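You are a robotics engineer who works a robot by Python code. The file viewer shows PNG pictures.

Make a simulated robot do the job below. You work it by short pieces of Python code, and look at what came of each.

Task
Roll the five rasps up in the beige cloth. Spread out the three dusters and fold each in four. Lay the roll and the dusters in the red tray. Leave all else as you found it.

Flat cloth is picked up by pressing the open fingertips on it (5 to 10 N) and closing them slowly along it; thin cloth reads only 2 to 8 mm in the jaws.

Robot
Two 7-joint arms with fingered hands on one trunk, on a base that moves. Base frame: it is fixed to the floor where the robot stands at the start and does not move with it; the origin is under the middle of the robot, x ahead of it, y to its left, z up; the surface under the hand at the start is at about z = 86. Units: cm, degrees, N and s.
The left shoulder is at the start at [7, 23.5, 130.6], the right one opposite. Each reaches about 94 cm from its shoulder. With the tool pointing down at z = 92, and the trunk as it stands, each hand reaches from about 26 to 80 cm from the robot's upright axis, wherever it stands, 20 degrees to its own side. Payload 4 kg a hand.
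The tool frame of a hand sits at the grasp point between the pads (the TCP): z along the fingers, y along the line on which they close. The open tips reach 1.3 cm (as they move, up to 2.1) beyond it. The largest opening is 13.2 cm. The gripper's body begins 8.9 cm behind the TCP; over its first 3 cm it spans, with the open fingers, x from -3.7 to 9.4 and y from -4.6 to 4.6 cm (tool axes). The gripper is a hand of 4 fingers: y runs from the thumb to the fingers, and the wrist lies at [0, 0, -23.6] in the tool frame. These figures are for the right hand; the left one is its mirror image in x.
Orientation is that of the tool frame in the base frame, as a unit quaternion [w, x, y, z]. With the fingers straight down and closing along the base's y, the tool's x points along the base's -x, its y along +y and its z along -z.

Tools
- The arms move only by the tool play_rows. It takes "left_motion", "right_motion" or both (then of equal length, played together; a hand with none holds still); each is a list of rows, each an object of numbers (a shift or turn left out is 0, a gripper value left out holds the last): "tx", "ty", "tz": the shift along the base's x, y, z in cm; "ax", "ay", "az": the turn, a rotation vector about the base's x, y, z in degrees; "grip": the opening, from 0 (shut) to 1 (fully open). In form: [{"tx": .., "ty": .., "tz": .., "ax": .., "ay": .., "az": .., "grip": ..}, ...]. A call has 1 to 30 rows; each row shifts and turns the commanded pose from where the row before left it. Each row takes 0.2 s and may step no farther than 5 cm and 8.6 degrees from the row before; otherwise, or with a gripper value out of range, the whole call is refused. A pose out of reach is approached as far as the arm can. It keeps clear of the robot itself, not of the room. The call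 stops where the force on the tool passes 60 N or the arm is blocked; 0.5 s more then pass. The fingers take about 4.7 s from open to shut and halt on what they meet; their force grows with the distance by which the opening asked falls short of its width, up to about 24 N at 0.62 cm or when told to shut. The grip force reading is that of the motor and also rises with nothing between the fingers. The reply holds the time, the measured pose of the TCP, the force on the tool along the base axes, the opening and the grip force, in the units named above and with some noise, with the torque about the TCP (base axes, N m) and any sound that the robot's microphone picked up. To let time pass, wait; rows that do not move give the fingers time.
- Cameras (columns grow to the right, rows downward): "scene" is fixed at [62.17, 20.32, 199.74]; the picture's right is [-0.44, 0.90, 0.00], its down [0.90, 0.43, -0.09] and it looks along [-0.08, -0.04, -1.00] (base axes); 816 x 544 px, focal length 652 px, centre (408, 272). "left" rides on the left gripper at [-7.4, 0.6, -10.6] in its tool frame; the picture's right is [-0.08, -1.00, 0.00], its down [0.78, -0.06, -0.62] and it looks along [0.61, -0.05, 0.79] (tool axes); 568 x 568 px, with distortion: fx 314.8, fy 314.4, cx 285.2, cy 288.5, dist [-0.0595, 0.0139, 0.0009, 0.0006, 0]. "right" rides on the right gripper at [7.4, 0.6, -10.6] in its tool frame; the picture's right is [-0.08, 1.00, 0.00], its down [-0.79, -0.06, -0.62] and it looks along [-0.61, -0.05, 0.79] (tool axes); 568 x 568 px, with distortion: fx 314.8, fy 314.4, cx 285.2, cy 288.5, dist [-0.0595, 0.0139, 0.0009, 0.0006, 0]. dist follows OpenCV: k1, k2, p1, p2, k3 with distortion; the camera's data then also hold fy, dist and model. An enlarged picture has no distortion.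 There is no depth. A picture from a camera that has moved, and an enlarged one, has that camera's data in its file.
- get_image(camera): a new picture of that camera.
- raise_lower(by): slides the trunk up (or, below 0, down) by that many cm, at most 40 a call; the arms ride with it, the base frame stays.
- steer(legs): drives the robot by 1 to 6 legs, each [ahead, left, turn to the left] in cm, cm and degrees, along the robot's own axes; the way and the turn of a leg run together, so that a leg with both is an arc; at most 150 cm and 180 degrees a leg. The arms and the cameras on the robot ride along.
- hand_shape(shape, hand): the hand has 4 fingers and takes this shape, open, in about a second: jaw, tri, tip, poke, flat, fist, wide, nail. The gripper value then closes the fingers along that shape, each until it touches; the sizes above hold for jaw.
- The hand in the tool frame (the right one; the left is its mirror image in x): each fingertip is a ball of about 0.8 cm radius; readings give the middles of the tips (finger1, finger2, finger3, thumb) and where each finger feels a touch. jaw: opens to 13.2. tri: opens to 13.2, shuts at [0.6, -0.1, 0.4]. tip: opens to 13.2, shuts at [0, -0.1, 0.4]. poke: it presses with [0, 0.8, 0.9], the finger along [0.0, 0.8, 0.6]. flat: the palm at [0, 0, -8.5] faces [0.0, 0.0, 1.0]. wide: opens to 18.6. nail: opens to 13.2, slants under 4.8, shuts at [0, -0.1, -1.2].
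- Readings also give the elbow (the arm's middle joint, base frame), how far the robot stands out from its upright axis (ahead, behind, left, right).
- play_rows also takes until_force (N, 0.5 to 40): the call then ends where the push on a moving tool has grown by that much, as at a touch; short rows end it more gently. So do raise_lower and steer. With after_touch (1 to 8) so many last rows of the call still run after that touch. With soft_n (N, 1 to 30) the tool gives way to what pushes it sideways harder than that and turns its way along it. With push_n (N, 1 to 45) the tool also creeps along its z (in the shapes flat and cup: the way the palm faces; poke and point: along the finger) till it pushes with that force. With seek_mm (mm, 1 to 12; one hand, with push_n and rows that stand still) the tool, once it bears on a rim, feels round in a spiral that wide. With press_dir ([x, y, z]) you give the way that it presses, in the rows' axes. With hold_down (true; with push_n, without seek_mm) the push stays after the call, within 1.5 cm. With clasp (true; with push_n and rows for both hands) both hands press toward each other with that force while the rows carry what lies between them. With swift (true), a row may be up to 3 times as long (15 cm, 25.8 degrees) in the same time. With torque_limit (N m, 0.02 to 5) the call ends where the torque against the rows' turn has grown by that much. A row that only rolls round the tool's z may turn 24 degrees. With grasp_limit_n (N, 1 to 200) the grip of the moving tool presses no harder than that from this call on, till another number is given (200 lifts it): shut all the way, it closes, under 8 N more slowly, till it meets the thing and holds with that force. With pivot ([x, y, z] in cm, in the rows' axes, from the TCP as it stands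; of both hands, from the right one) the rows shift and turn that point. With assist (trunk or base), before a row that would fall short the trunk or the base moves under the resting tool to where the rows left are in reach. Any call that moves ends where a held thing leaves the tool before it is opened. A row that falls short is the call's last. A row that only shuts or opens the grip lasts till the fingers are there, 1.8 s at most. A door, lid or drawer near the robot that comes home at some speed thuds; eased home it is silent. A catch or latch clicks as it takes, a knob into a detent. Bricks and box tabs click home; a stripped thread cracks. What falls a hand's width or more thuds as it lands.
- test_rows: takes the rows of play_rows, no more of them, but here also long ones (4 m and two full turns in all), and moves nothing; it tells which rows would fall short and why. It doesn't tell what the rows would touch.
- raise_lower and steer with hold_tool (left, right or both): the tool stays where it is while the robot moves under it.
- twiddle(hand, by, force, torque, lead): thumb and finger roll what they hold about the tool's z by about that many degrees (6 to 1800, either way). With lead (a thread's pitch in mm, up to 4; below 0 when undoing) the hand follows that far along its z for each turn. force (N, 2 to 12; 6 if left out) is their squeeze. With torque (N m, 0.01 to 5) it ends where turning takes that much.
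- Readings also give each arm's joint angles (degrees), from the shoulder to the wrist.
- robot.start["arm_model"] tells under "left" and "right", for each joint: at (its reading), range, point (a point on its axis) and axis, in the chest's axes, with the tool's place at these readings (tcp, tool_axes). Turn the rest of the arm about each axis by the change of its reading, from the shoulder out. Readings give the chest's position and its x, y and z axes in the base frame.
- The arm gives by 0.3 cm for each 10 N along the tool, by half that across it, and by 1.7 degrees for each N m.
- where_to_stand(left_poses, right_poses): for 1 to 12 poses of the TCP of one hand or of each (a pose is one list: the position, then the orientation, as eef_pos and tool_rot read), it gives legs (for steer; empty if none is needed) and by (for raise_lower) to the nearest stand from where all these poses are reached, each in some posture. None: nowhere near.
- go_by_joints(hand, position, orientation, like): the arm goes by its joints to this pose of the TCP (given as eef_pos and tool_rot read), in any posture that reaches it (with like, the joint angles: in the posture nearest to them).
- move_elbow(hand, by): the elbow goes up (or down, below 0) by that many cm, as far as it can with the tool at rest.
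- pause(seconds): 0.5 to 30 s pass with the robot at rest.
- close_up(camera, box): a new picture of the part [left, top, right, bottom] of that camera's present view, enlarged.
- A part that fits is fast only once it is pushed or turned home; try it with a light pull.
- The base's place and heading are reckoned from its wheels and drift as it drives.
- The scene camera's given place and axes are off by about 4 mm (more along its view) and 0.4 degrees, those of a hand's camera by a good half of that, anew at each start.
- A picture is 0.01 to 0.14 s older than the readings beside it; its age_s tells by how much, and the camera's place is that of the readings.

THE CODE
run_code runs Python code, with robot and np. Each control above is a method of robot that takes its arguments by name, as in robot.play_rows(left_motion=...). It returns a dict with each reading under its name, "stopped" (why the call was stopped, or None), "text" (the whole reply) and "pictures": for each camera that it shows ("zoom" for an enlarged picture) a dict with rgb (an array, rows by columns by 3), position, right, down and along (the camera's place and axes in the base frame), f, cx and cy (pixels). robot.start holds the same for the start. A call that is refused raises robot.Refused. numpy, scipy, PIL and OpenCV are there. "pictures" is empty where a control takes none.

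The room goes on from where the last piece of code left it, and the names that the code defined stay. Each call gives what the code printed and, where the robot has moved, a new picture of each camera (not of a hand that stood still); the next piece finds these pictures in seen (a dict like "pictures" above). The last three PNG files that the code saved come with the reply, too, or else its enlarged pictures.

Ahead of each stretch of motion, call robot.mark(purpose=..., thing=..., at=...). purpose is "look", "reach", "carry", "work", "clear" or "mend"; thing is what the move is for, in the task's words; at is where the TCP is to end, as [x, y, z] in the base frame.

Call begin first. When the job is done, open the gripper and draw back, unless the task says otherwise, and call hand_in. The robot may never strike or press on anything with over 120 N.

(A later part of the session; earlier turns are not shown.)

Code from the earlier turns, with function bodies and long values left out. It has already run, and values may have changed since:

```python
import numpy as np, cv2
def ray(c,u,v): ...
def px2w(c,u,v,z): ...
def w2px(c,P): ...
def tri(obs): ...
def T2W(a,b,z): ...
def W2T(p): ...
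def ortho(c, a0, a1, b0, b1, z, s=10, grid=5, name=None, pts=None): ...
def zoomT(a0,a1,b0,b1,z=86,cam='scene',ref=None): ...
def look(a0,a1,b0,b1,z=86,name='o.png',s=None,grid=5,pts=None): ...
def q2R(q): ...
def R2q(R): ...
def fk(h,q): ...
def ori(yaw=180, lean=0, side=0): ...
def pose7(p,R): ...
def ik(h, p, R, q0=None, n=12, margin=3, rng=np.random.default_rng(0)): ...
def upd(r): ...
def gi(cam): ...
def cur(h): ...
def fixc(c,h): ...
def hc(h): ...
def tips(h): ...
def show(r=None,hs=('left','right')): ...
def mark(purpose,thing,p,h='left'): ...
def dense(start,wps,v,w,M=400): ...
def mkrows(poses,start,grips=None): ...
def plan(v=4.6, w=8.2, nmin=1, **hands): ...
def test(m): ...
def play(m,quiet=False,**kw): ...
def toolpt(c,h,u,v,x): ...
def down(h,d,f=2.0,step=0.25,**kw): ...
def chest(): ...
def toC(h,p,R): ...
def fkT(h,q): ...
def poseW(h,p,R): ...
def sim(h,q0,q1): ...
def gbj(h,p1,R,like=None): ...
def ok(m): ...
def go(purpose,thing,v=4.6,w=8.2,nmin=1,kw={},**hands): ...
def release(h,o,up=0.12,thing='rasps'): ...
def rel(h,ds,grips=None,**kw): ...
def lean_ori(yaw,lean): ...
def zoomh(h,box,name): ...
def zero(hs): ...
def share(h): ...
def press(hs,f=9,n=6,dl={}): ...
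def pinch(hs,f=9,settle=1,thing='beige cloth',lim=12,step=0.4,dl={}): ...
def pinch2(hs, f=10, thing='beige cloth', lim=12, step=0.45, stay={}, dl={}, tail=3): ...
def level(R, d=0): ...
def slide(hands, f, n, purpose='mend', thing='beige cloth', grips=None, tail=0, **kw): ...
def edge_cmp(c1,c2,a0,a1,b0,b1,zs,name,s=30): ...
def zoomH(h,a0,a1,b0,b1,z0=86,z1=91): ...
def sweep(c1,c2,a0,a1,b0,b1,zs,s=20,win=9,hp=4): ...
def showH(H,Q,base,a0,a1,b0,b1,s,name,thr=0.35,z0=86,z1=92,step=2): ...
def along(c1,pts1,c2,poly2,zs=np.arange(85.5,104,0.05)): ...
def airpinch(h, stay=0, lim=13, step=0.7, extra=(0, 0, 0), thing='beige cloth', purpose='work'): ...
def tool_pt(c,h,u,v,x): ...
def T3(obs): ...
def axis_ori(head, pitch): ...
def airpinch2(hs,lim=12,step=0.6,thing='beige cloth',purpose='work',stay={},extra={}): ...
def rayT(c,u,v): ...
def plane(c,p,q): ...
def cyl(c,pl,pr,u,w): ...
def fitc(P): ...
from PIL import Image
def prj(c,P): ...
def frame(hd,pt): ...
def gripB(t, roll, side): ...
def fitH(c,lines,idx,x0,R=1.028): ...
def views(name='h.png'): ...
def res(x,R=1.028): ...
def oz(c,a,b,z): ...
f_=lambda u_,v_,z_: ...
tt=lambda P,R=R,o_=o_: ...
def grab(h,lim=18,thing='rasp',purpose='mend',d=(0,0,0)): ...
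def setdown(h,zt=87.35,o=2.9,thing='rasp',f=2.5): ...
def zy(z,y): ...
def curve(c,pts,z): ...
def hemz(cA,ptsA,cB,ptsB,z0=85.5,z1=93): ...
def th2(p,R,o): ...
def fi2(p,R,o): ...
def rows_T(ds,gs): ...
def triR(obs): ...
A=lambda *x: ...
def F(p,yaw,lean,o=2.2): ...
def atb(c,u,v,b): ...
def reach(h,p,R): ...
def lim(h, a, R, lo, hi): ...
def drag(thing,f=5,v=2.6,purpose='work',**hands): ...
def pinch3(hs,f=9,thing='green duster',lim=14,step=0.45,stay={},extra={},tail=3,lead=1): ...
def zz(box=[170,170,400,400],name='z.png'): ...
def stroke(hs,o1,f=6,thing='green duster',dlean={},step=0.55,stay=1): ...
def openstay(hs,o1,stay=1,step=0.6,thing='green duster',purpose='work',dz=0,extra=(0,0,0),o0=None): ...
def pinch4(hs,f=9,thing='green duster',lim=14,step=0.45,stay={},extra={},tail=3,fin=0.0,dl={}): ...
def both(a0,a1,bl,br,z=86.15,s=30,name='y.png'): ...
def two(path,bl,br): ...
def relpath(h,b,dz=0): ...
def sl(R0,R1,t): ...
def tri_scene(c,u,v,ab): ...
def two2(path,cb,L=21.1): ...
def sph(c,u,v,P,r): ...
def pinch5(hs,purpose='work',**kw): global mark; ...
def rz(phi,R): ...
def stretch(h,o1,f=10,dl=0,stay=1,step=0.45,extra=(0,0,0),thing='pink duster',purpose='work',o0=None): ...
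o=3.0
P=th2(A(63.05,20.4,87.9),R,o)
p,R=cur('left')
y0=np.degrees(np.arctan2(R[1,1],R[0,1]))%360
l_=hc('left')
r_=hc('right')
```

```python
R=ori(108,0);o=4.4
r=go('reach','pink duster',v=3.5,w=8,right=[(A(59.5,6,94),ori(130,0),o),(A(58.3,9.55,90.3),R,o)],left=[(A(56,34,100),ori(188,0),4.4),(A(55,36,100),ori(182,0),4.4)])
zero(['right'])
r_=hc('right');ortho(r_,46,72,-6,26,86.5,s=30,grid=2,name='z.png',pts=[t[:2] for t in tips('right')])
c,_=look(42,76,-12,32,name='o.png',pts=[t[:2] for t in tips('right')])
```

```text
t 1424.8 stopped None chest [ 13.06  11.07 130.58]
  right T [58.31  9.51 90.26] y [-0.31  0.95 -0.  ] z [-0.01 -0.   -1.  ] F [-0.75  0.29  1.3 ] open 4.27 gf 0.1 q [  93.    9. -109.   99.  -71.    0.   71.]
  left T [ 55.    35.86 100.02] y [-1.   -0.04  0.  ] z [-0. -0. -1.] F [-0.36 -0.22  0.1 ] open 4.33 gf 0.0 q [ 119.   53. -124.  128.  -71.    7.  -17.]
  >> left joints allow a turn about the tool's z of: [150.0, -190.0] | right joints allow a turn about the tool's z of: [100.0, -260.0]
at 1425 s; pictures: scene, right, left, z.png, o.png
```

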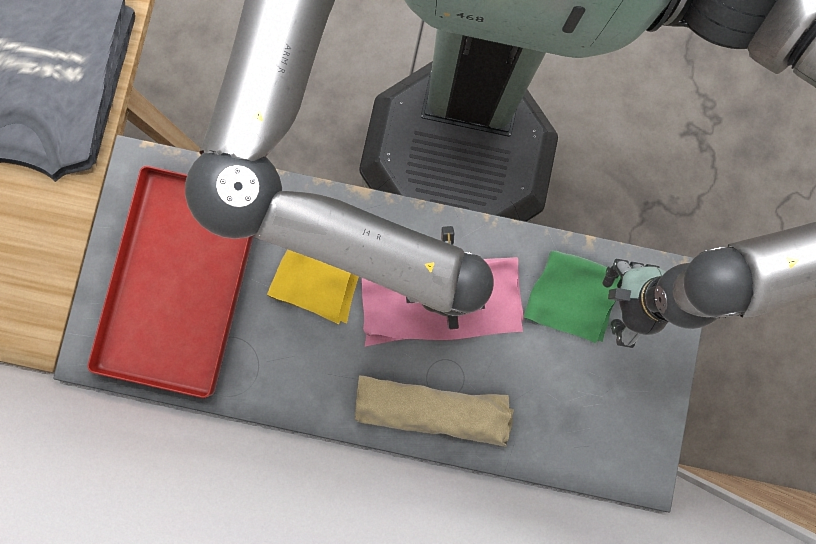

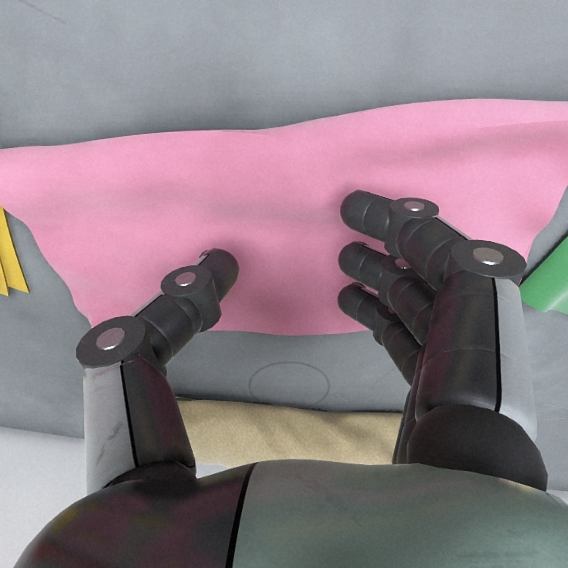

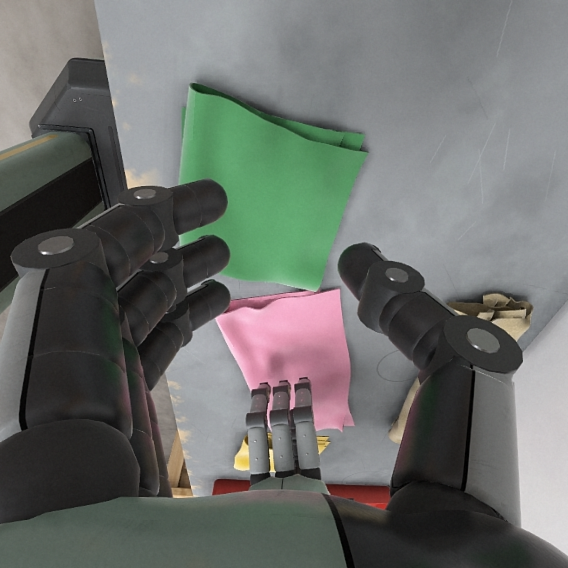

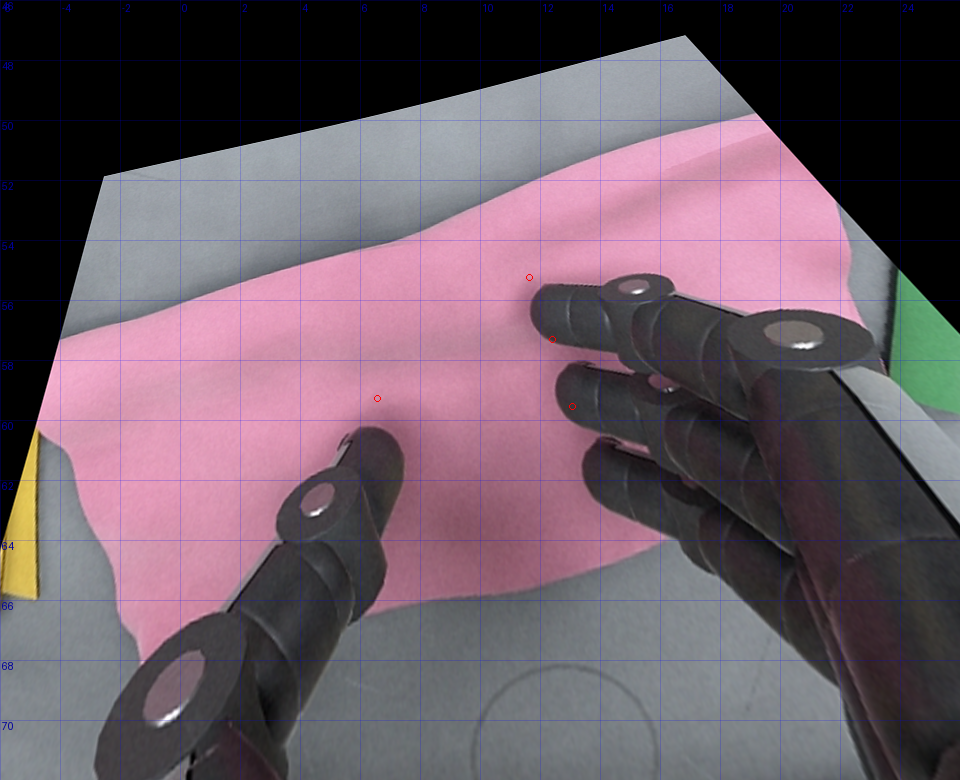

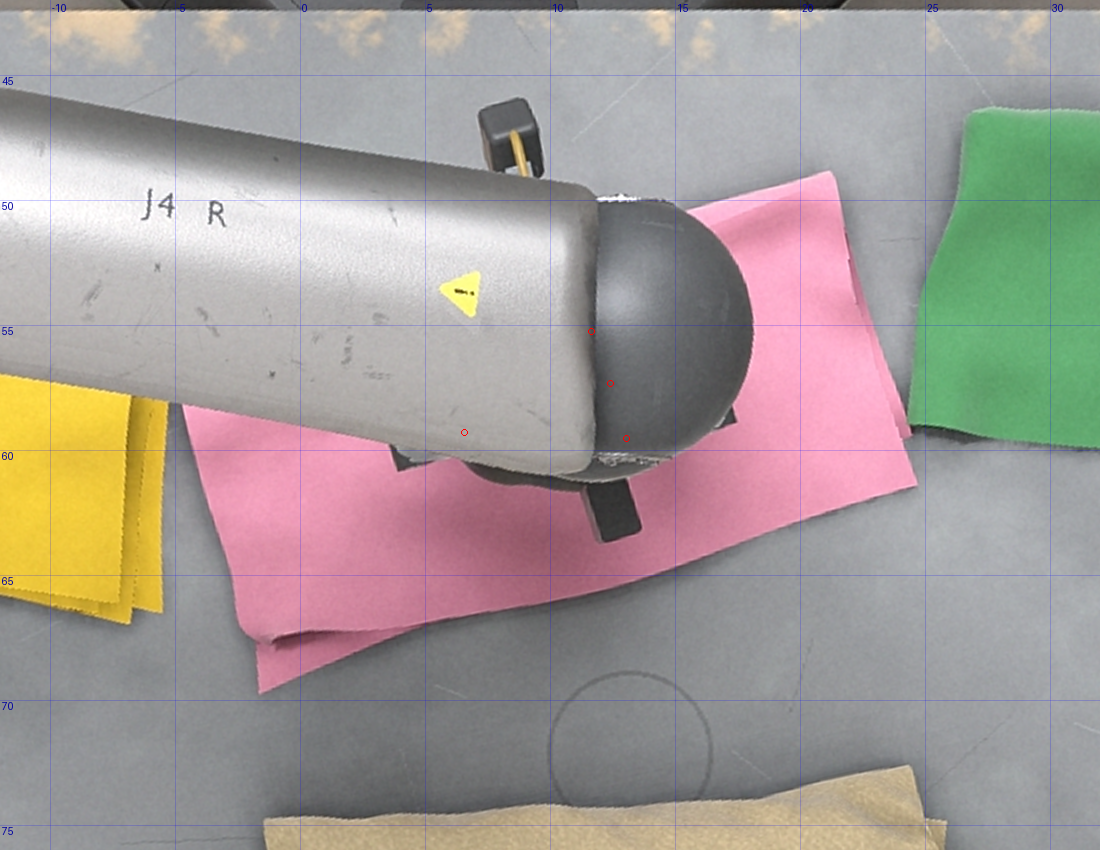

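```python
r=go('reach','pink duster',v=1.5,w=8,right=[(A(58.4,9.7,87.9),ori(108,0),4.4)])
r=press(['right'],9,6)
z=zoomh('right',[130,100,440,410],'z1.png')
```

```text
t 1425.8 stopped None chest [ 13.06  11.09 130.58]
  right T [58.35  9.69 87.89] y [-0.31  0.95 -0.  ] z [ 0. -0. -1.] F [ 0.37 -0.6   0.5 ] open 4.27 gf 0.1 q [  90.    9. -110.   97.  -70.   -2.   70.]
  >> right joints allow a turn about the tool's z of: [100.0, -260.0]
right thumb share,F,x (-0.09, 8.0, -0.9) z 87.55000000000001 tips z [0.49 0.47 0.45 0.36] [0.23, -0.05, 0.04] None
at 1427 s; pictures: scene, right, z1.png
```

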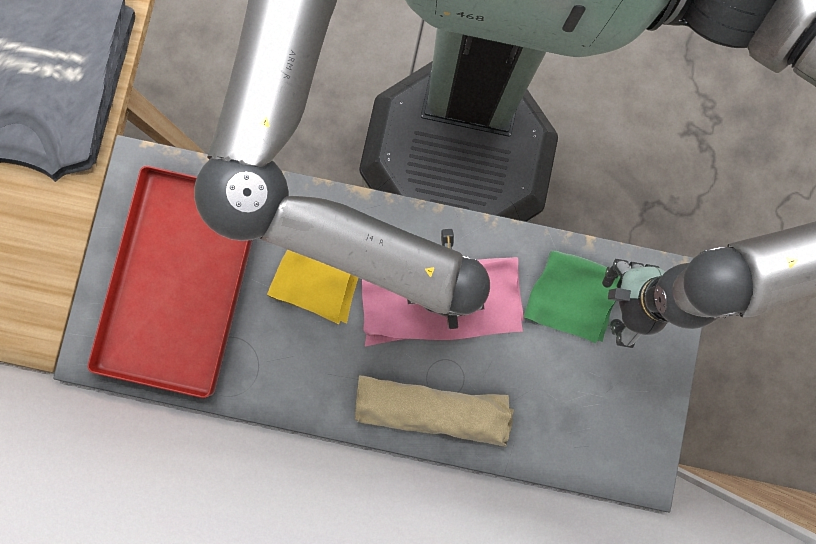

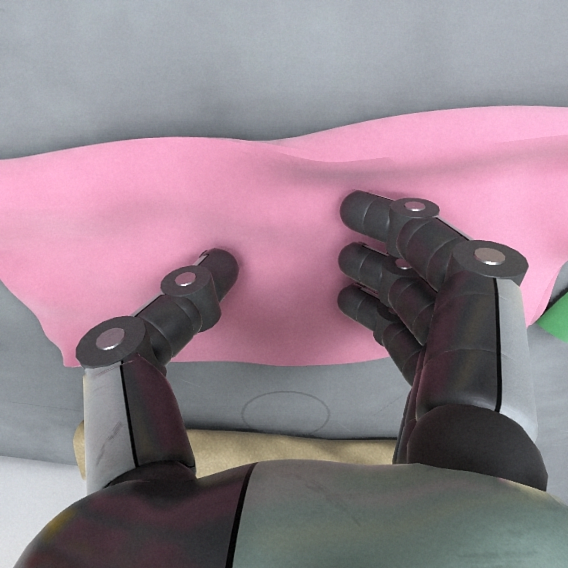

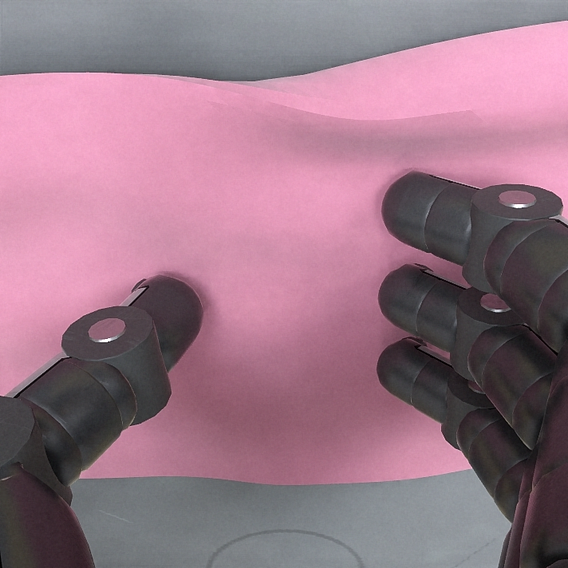

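```python
r=press(['right'],9,5,dl={'right':1.0})
```

```text
right thumb share,F,x (0.04, 6.3, -0.5) z 87.56 tips z [0.49 0.49 0.45 0.36] [0.13, -0.07, 0.04] None
at 1429 s; pictures: scene
```

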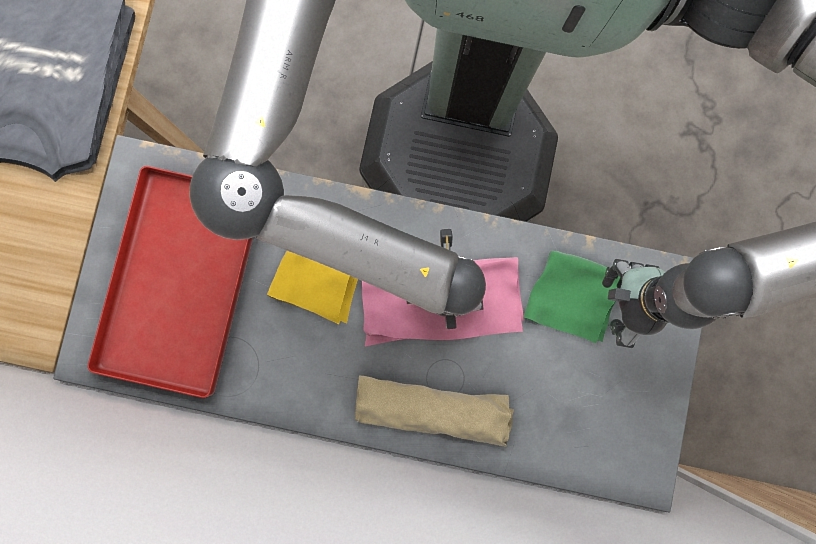

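```python
r=press(['right'],9.5,5,dl={'right':0.7})
```

```text
right thumb share,F,x (0.21, 6.6, 0.4) z 87.51 tips z [0.49 0.49 0.45 0.22] [0.05, -0.06, 0.04] None
at 1430 s; pictures: scene
```

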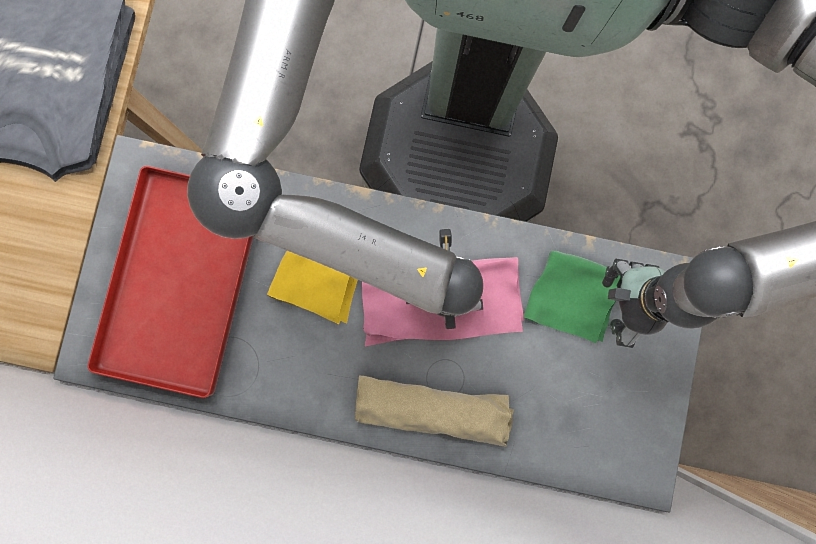

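```python
r=pinch4(['right'],f=9.5,thing='pink duster',lim=12,stay={'right':0},fin=0.12,dl={'right':0.9})
z=zoomh('right',[130,100,440,410],'z1.png');zl=zoomh('left',[190,290,400,500],'z2.png')
c,_=look(42,76,-12,32,name='o.png')
```

```text
t 1433.4 stopped None chest [ 12.99  11.11 130.59]
  right T [58.39  9.85 87.39] y [-0.31  0.95  0.05] z [-0.01  0.05 -1.  ] F [-0.22  0.77 10.7 ] open 1.36 gf 11.7 q [  89.   11. -110.   98.  -67.   -3.   68.]
  >> left_mean force: [-0.28, -0.08, 0.08] | right_mean force: [-1.12, 0.81, 9.04] | right joints allow a turn about the tool's z of: [110.0, -260.0]
right [[2.29, 1.1, 0.28], [-0.02, 1.24, 0.37], [-2.28, 1.13, 0.35], [-0.02, -0.91, 0.11]]
at 1433 s; pictures: scene, right, z1.png, z2.png, o.png
```

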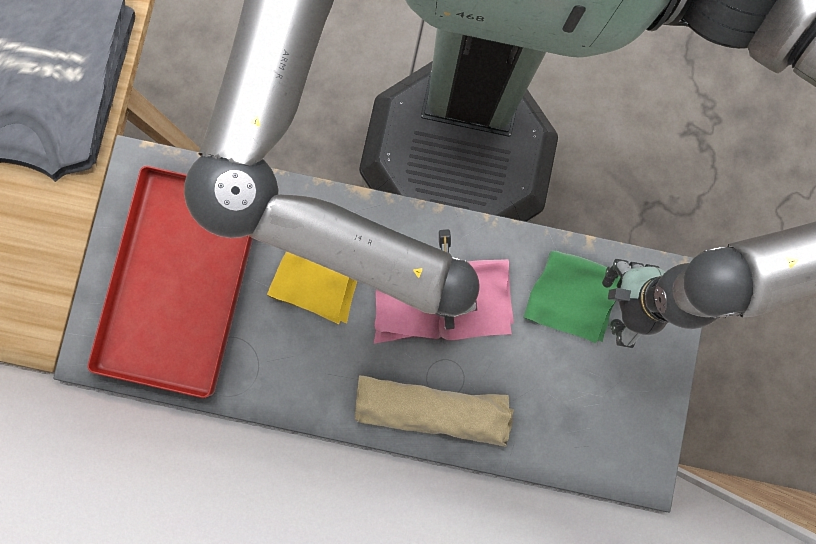

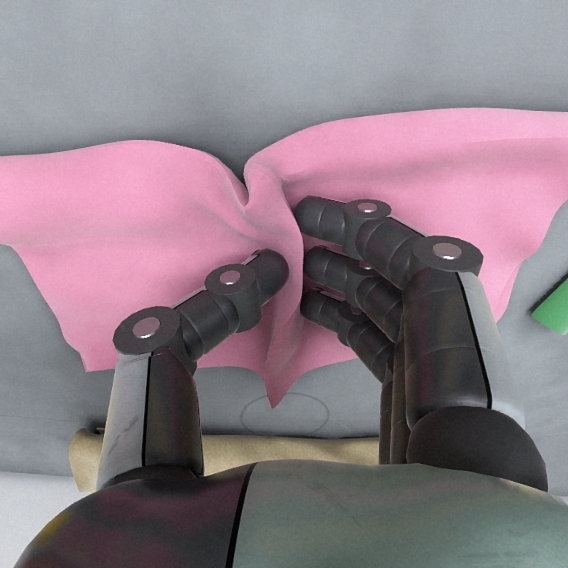

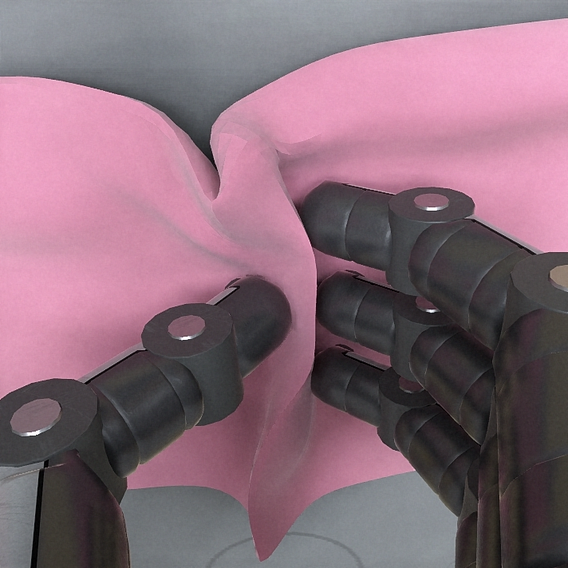

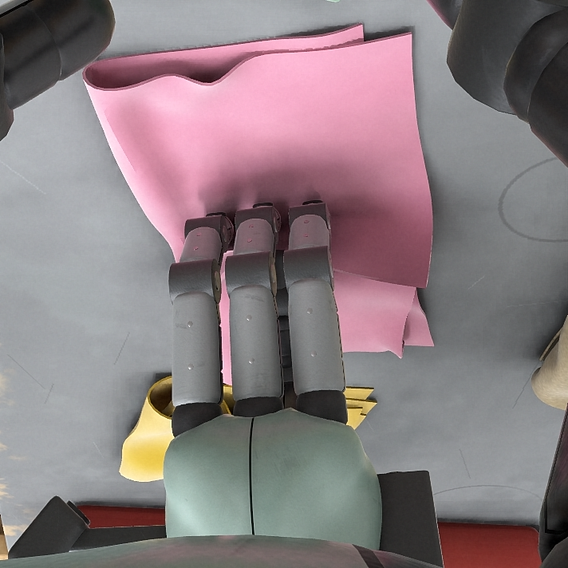

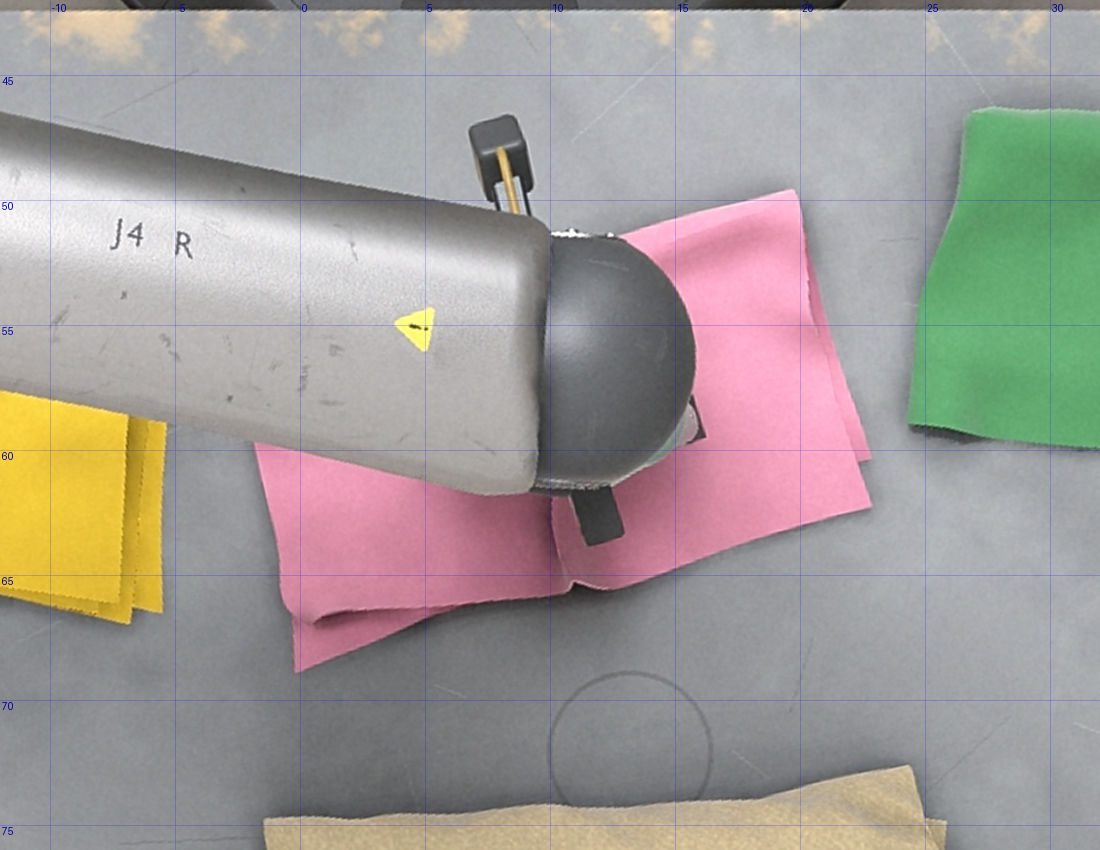

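```python
mark('work','pink duster',A(58.4,9.85,102),'right')
r=rel('right',[(0,0,0.25),(0,0,0.3),(0,0,0.5),(0,0,0.9),(0,0,1.4),(0,0,1.8),(0,0,2),(0,0,2),(0,0,2),(0,0,1.8),(0,0,1.2),(0,0,0.6)])
print(r['right_fingertips'])
l_,r_=views('h.png')
c,_=look(42,76,-12,32,name='o.png')
```

```text
t 1436.4 stopped None chest [ 13.06  11.07 130.52]
  right T [ 58.4    9.71 101.83] y [-0.31  0.95  0.05] z [-0.01  0.05 -1.  ] F [-0.39 -0.32  0.4 ] open 0.82 gf 12.1 q [ 108.   13. -106.  106.  -71.   14.   76.]
  >> right joints allow a turn about the tool's z of: [100.0, -260.0]
[[2.29, 0.8, 0.37], [0.02, 1.1, 0.43], [-2.31, 0.9, 0.25], [0.01, -0.77, 0.08]]
at 1437 s; pictures: scene, right, h.png, o.png
```

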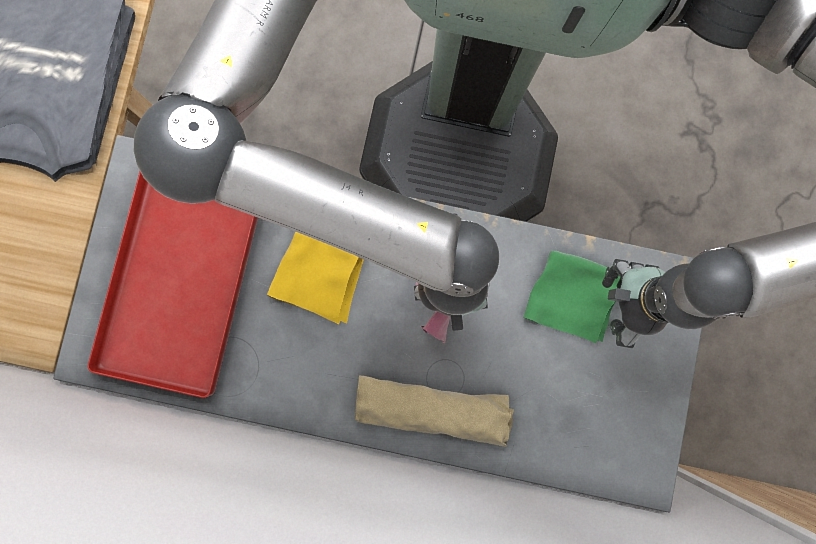

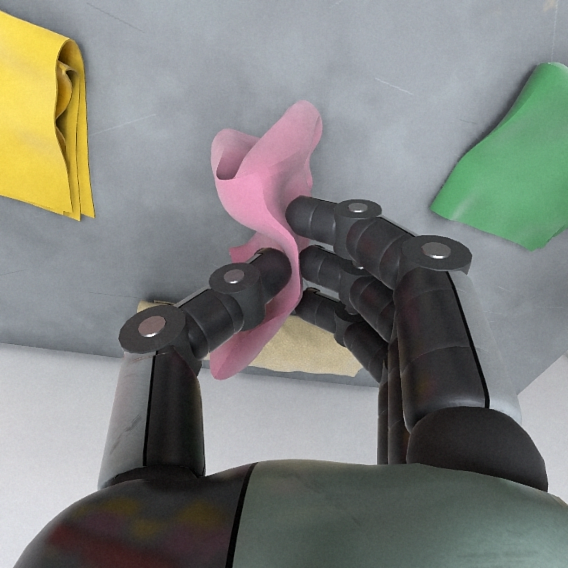

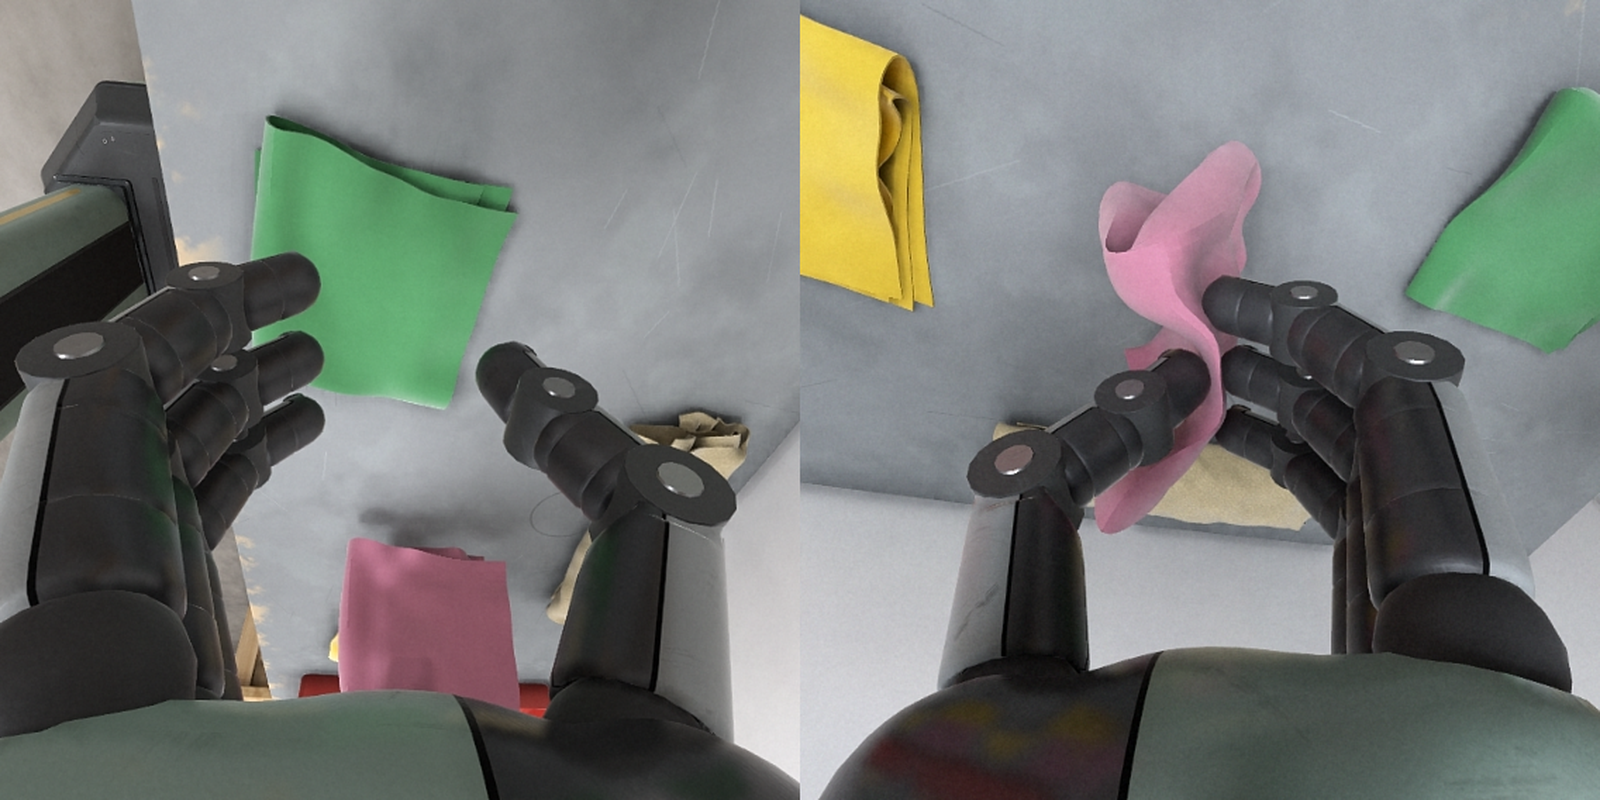

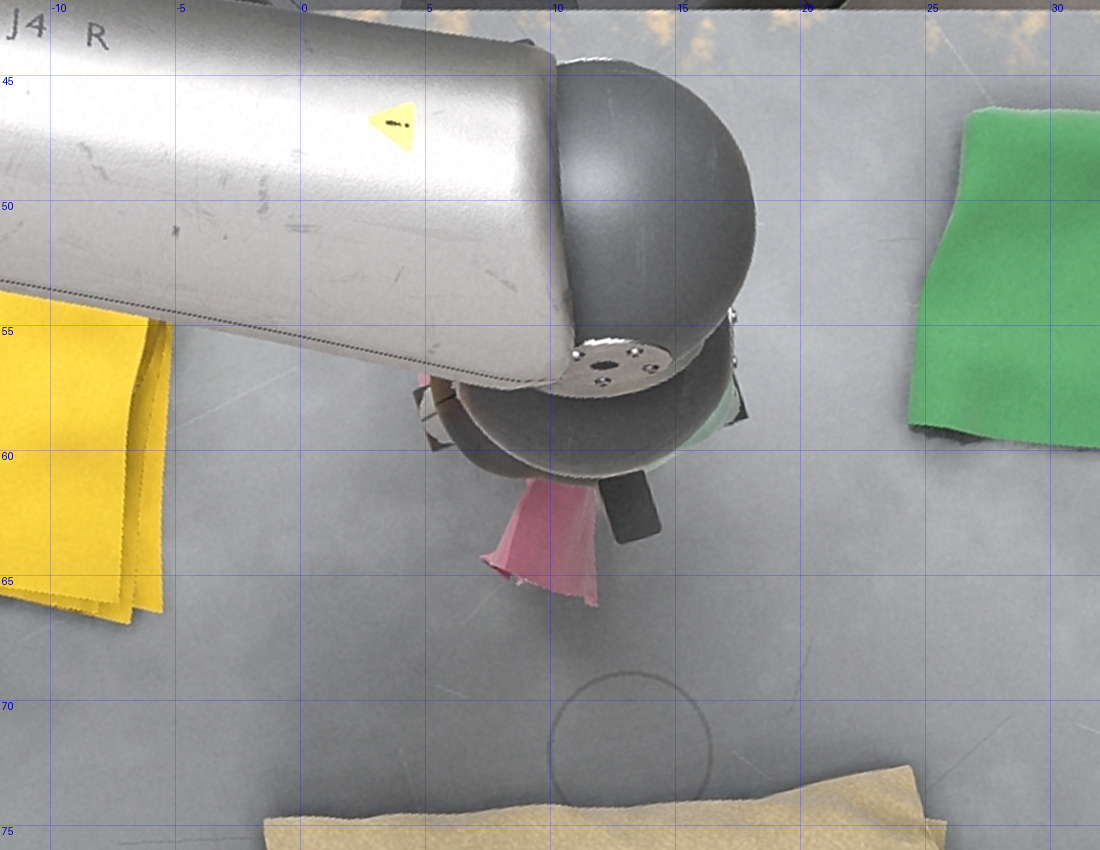

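```python
c,_=look(44,88,-52,-20,z=89,name='o.png',grid=2)
b0=-38.0
path=[(A(63,-6,104.5),ori(135,6),None),(A(71,-27,104),ori(168,20),None),(A(76.5,b0,101.5),ori(180,28),None)]
lay=[(A(76,b0,100.0),ori(180,28),None),(A(72.5,b0,98.5),ori(180,28),None),(A(68,b0,96.7),ori(180,28),None),(A(63.5,b0,93.1),ori(180,27),None),(A(61,b0,90.8),ori(180,24),None),(A(58.6,b0,88.8),ori(180,20),None)]
m=plan(v=4,w=8,right=path+lay);print(ok(m),len(m['right_motion']))
```

```text
True 21
at 1437 s; pictures: scene, o.png
```

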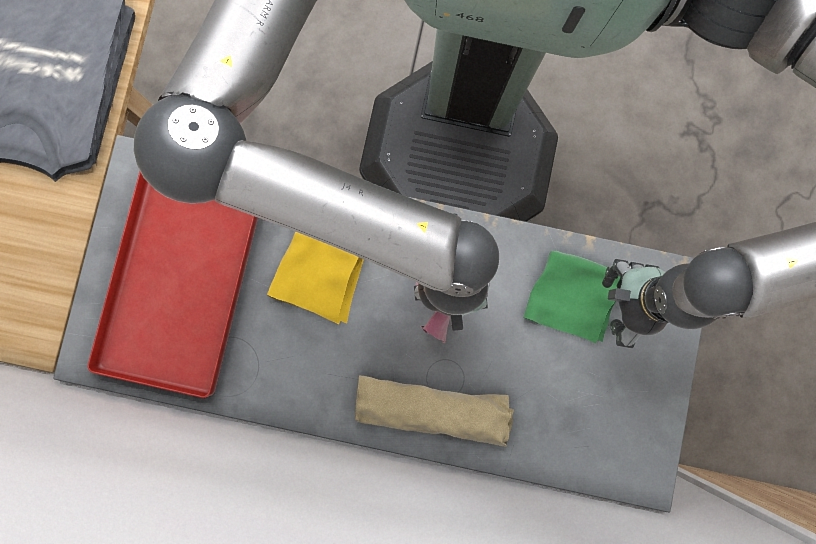

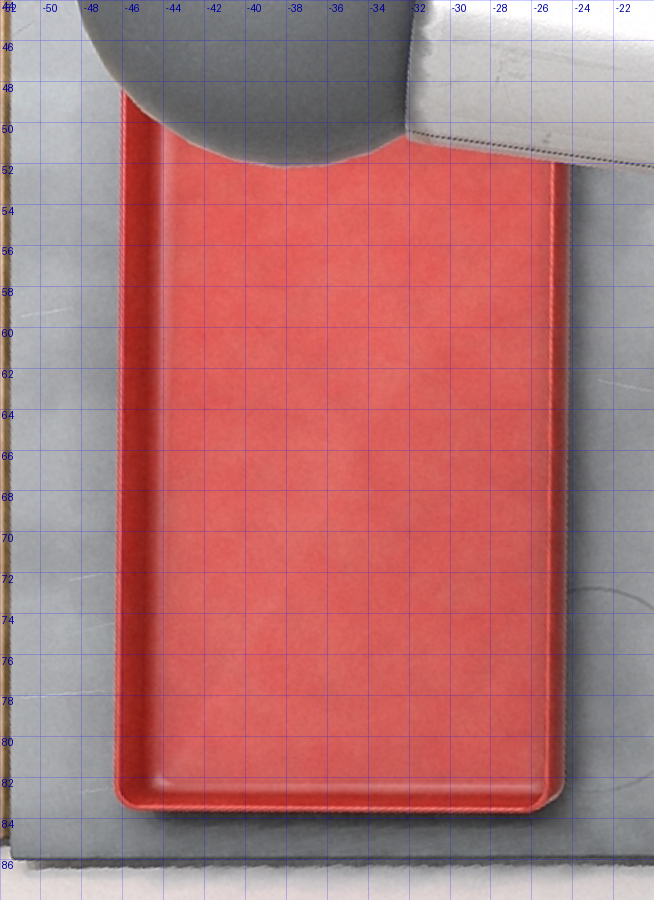

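```python
b0=-38.6
path=[(A(63,-6,104.5),ori(135,6),None),(A(71,-27,104),ori(168,20),None),(A(76.5,b0,101.3),ori(180,28),None)]
r=go('carry','pink duster',v=3.6,w=7,right=path)
r_=hc('right');Image.fromarray(r_['rgb']).resize((900,900),Image.LANCZOS).save('h.png')
c,_=look(60,88,-52,-20,z=88,name='o.png',grid=2)
```

```text
t 1441.6 stopped None chest [ 13.03  10.83 130.6 ]
  right T [ 76.46 -38.6  101.25] y [-0.88  0.   -0.47] z [ 0.47  0.   -0.88] F [0.02 0.1  0.2 ] open 0.34 gf 12.3 q [ 112.   69. -122.   92.  -52.   -3.  -67.]
  >> right joints allow a turn about the tool's z of: [240.0, -110.0]
at 1442 s; pictures: scene, right, h.png, o.png
```

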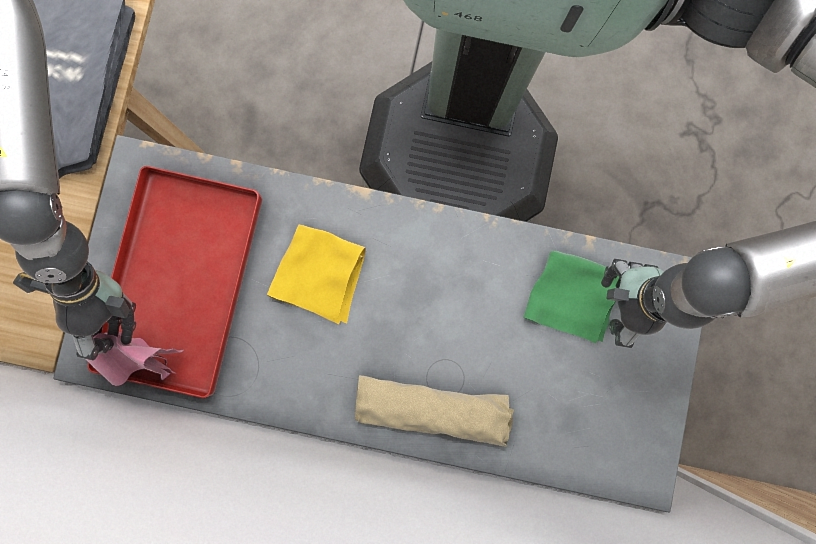

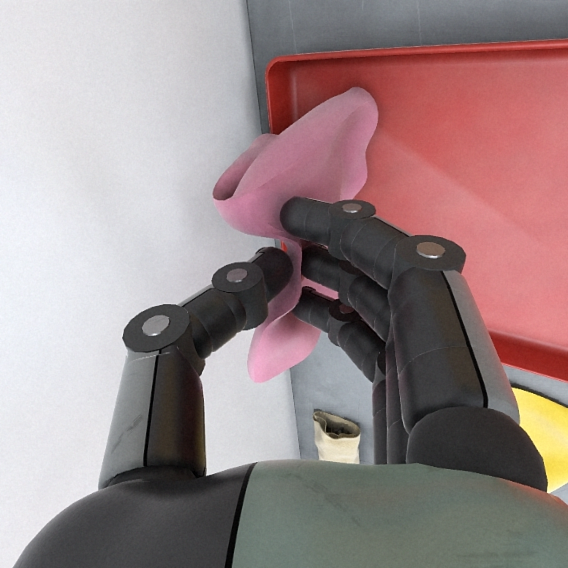

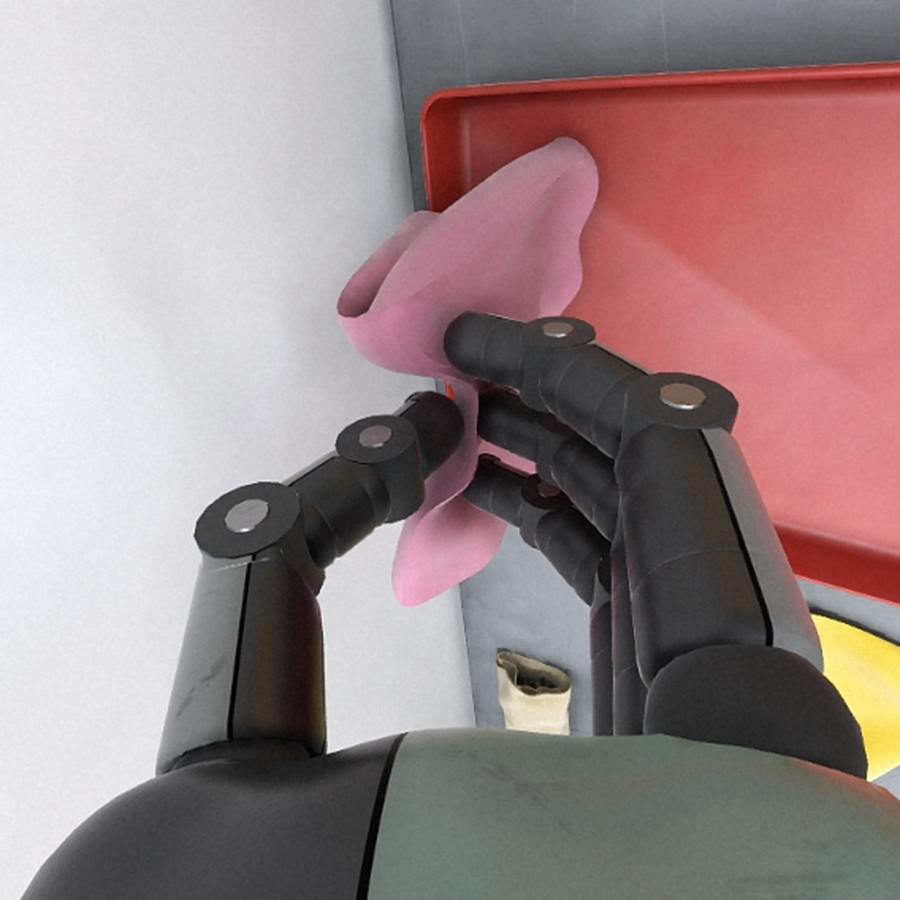

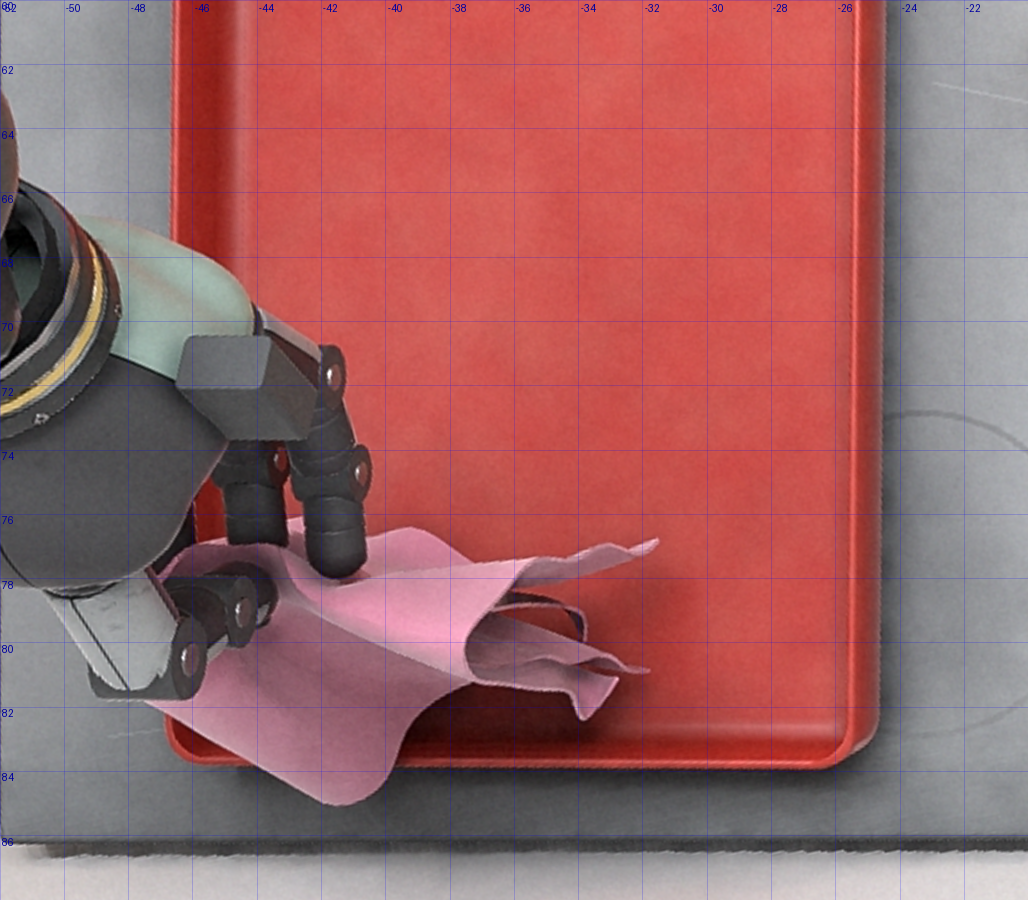

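```python
lay=[(A(74.8,b0,100.1),ori(180,28),None),(A(71.5,b0,98.5),ori(180,28),None),(A(67.5,b0,96.7),ori(180,28),None),(A(63.3,b0,93.1),ori(180,27),None)]
r=go('carry','pink duster',v=2.0,w=6,right=lay)
r_=hc('right');Image.fromarray(r_['rgb']).resize((900,900),Image.LANCZOS).save('h.png')
c,_=look(52,84,-52,-20,z=87,name='o.png',grid=2)
```

```text
t 1444.2 stopped None chest [ 12.93  10.8  130.59]
  right T [ 63.22 -38.57  93.03] y [-0.89 -0.   -0.46] z [ 0.46  0.   -0.89] F [-0.19  0.05  0.3 ] open 0.32 gf 12.0 q [ 106.   89. -124.  113.  -47.  -16.  -72.]
  >> right joints allow a turn about the tool's z of: [240.0, -100.0]
at 1445 s; pictures: scene, right, h.png, o.png
```

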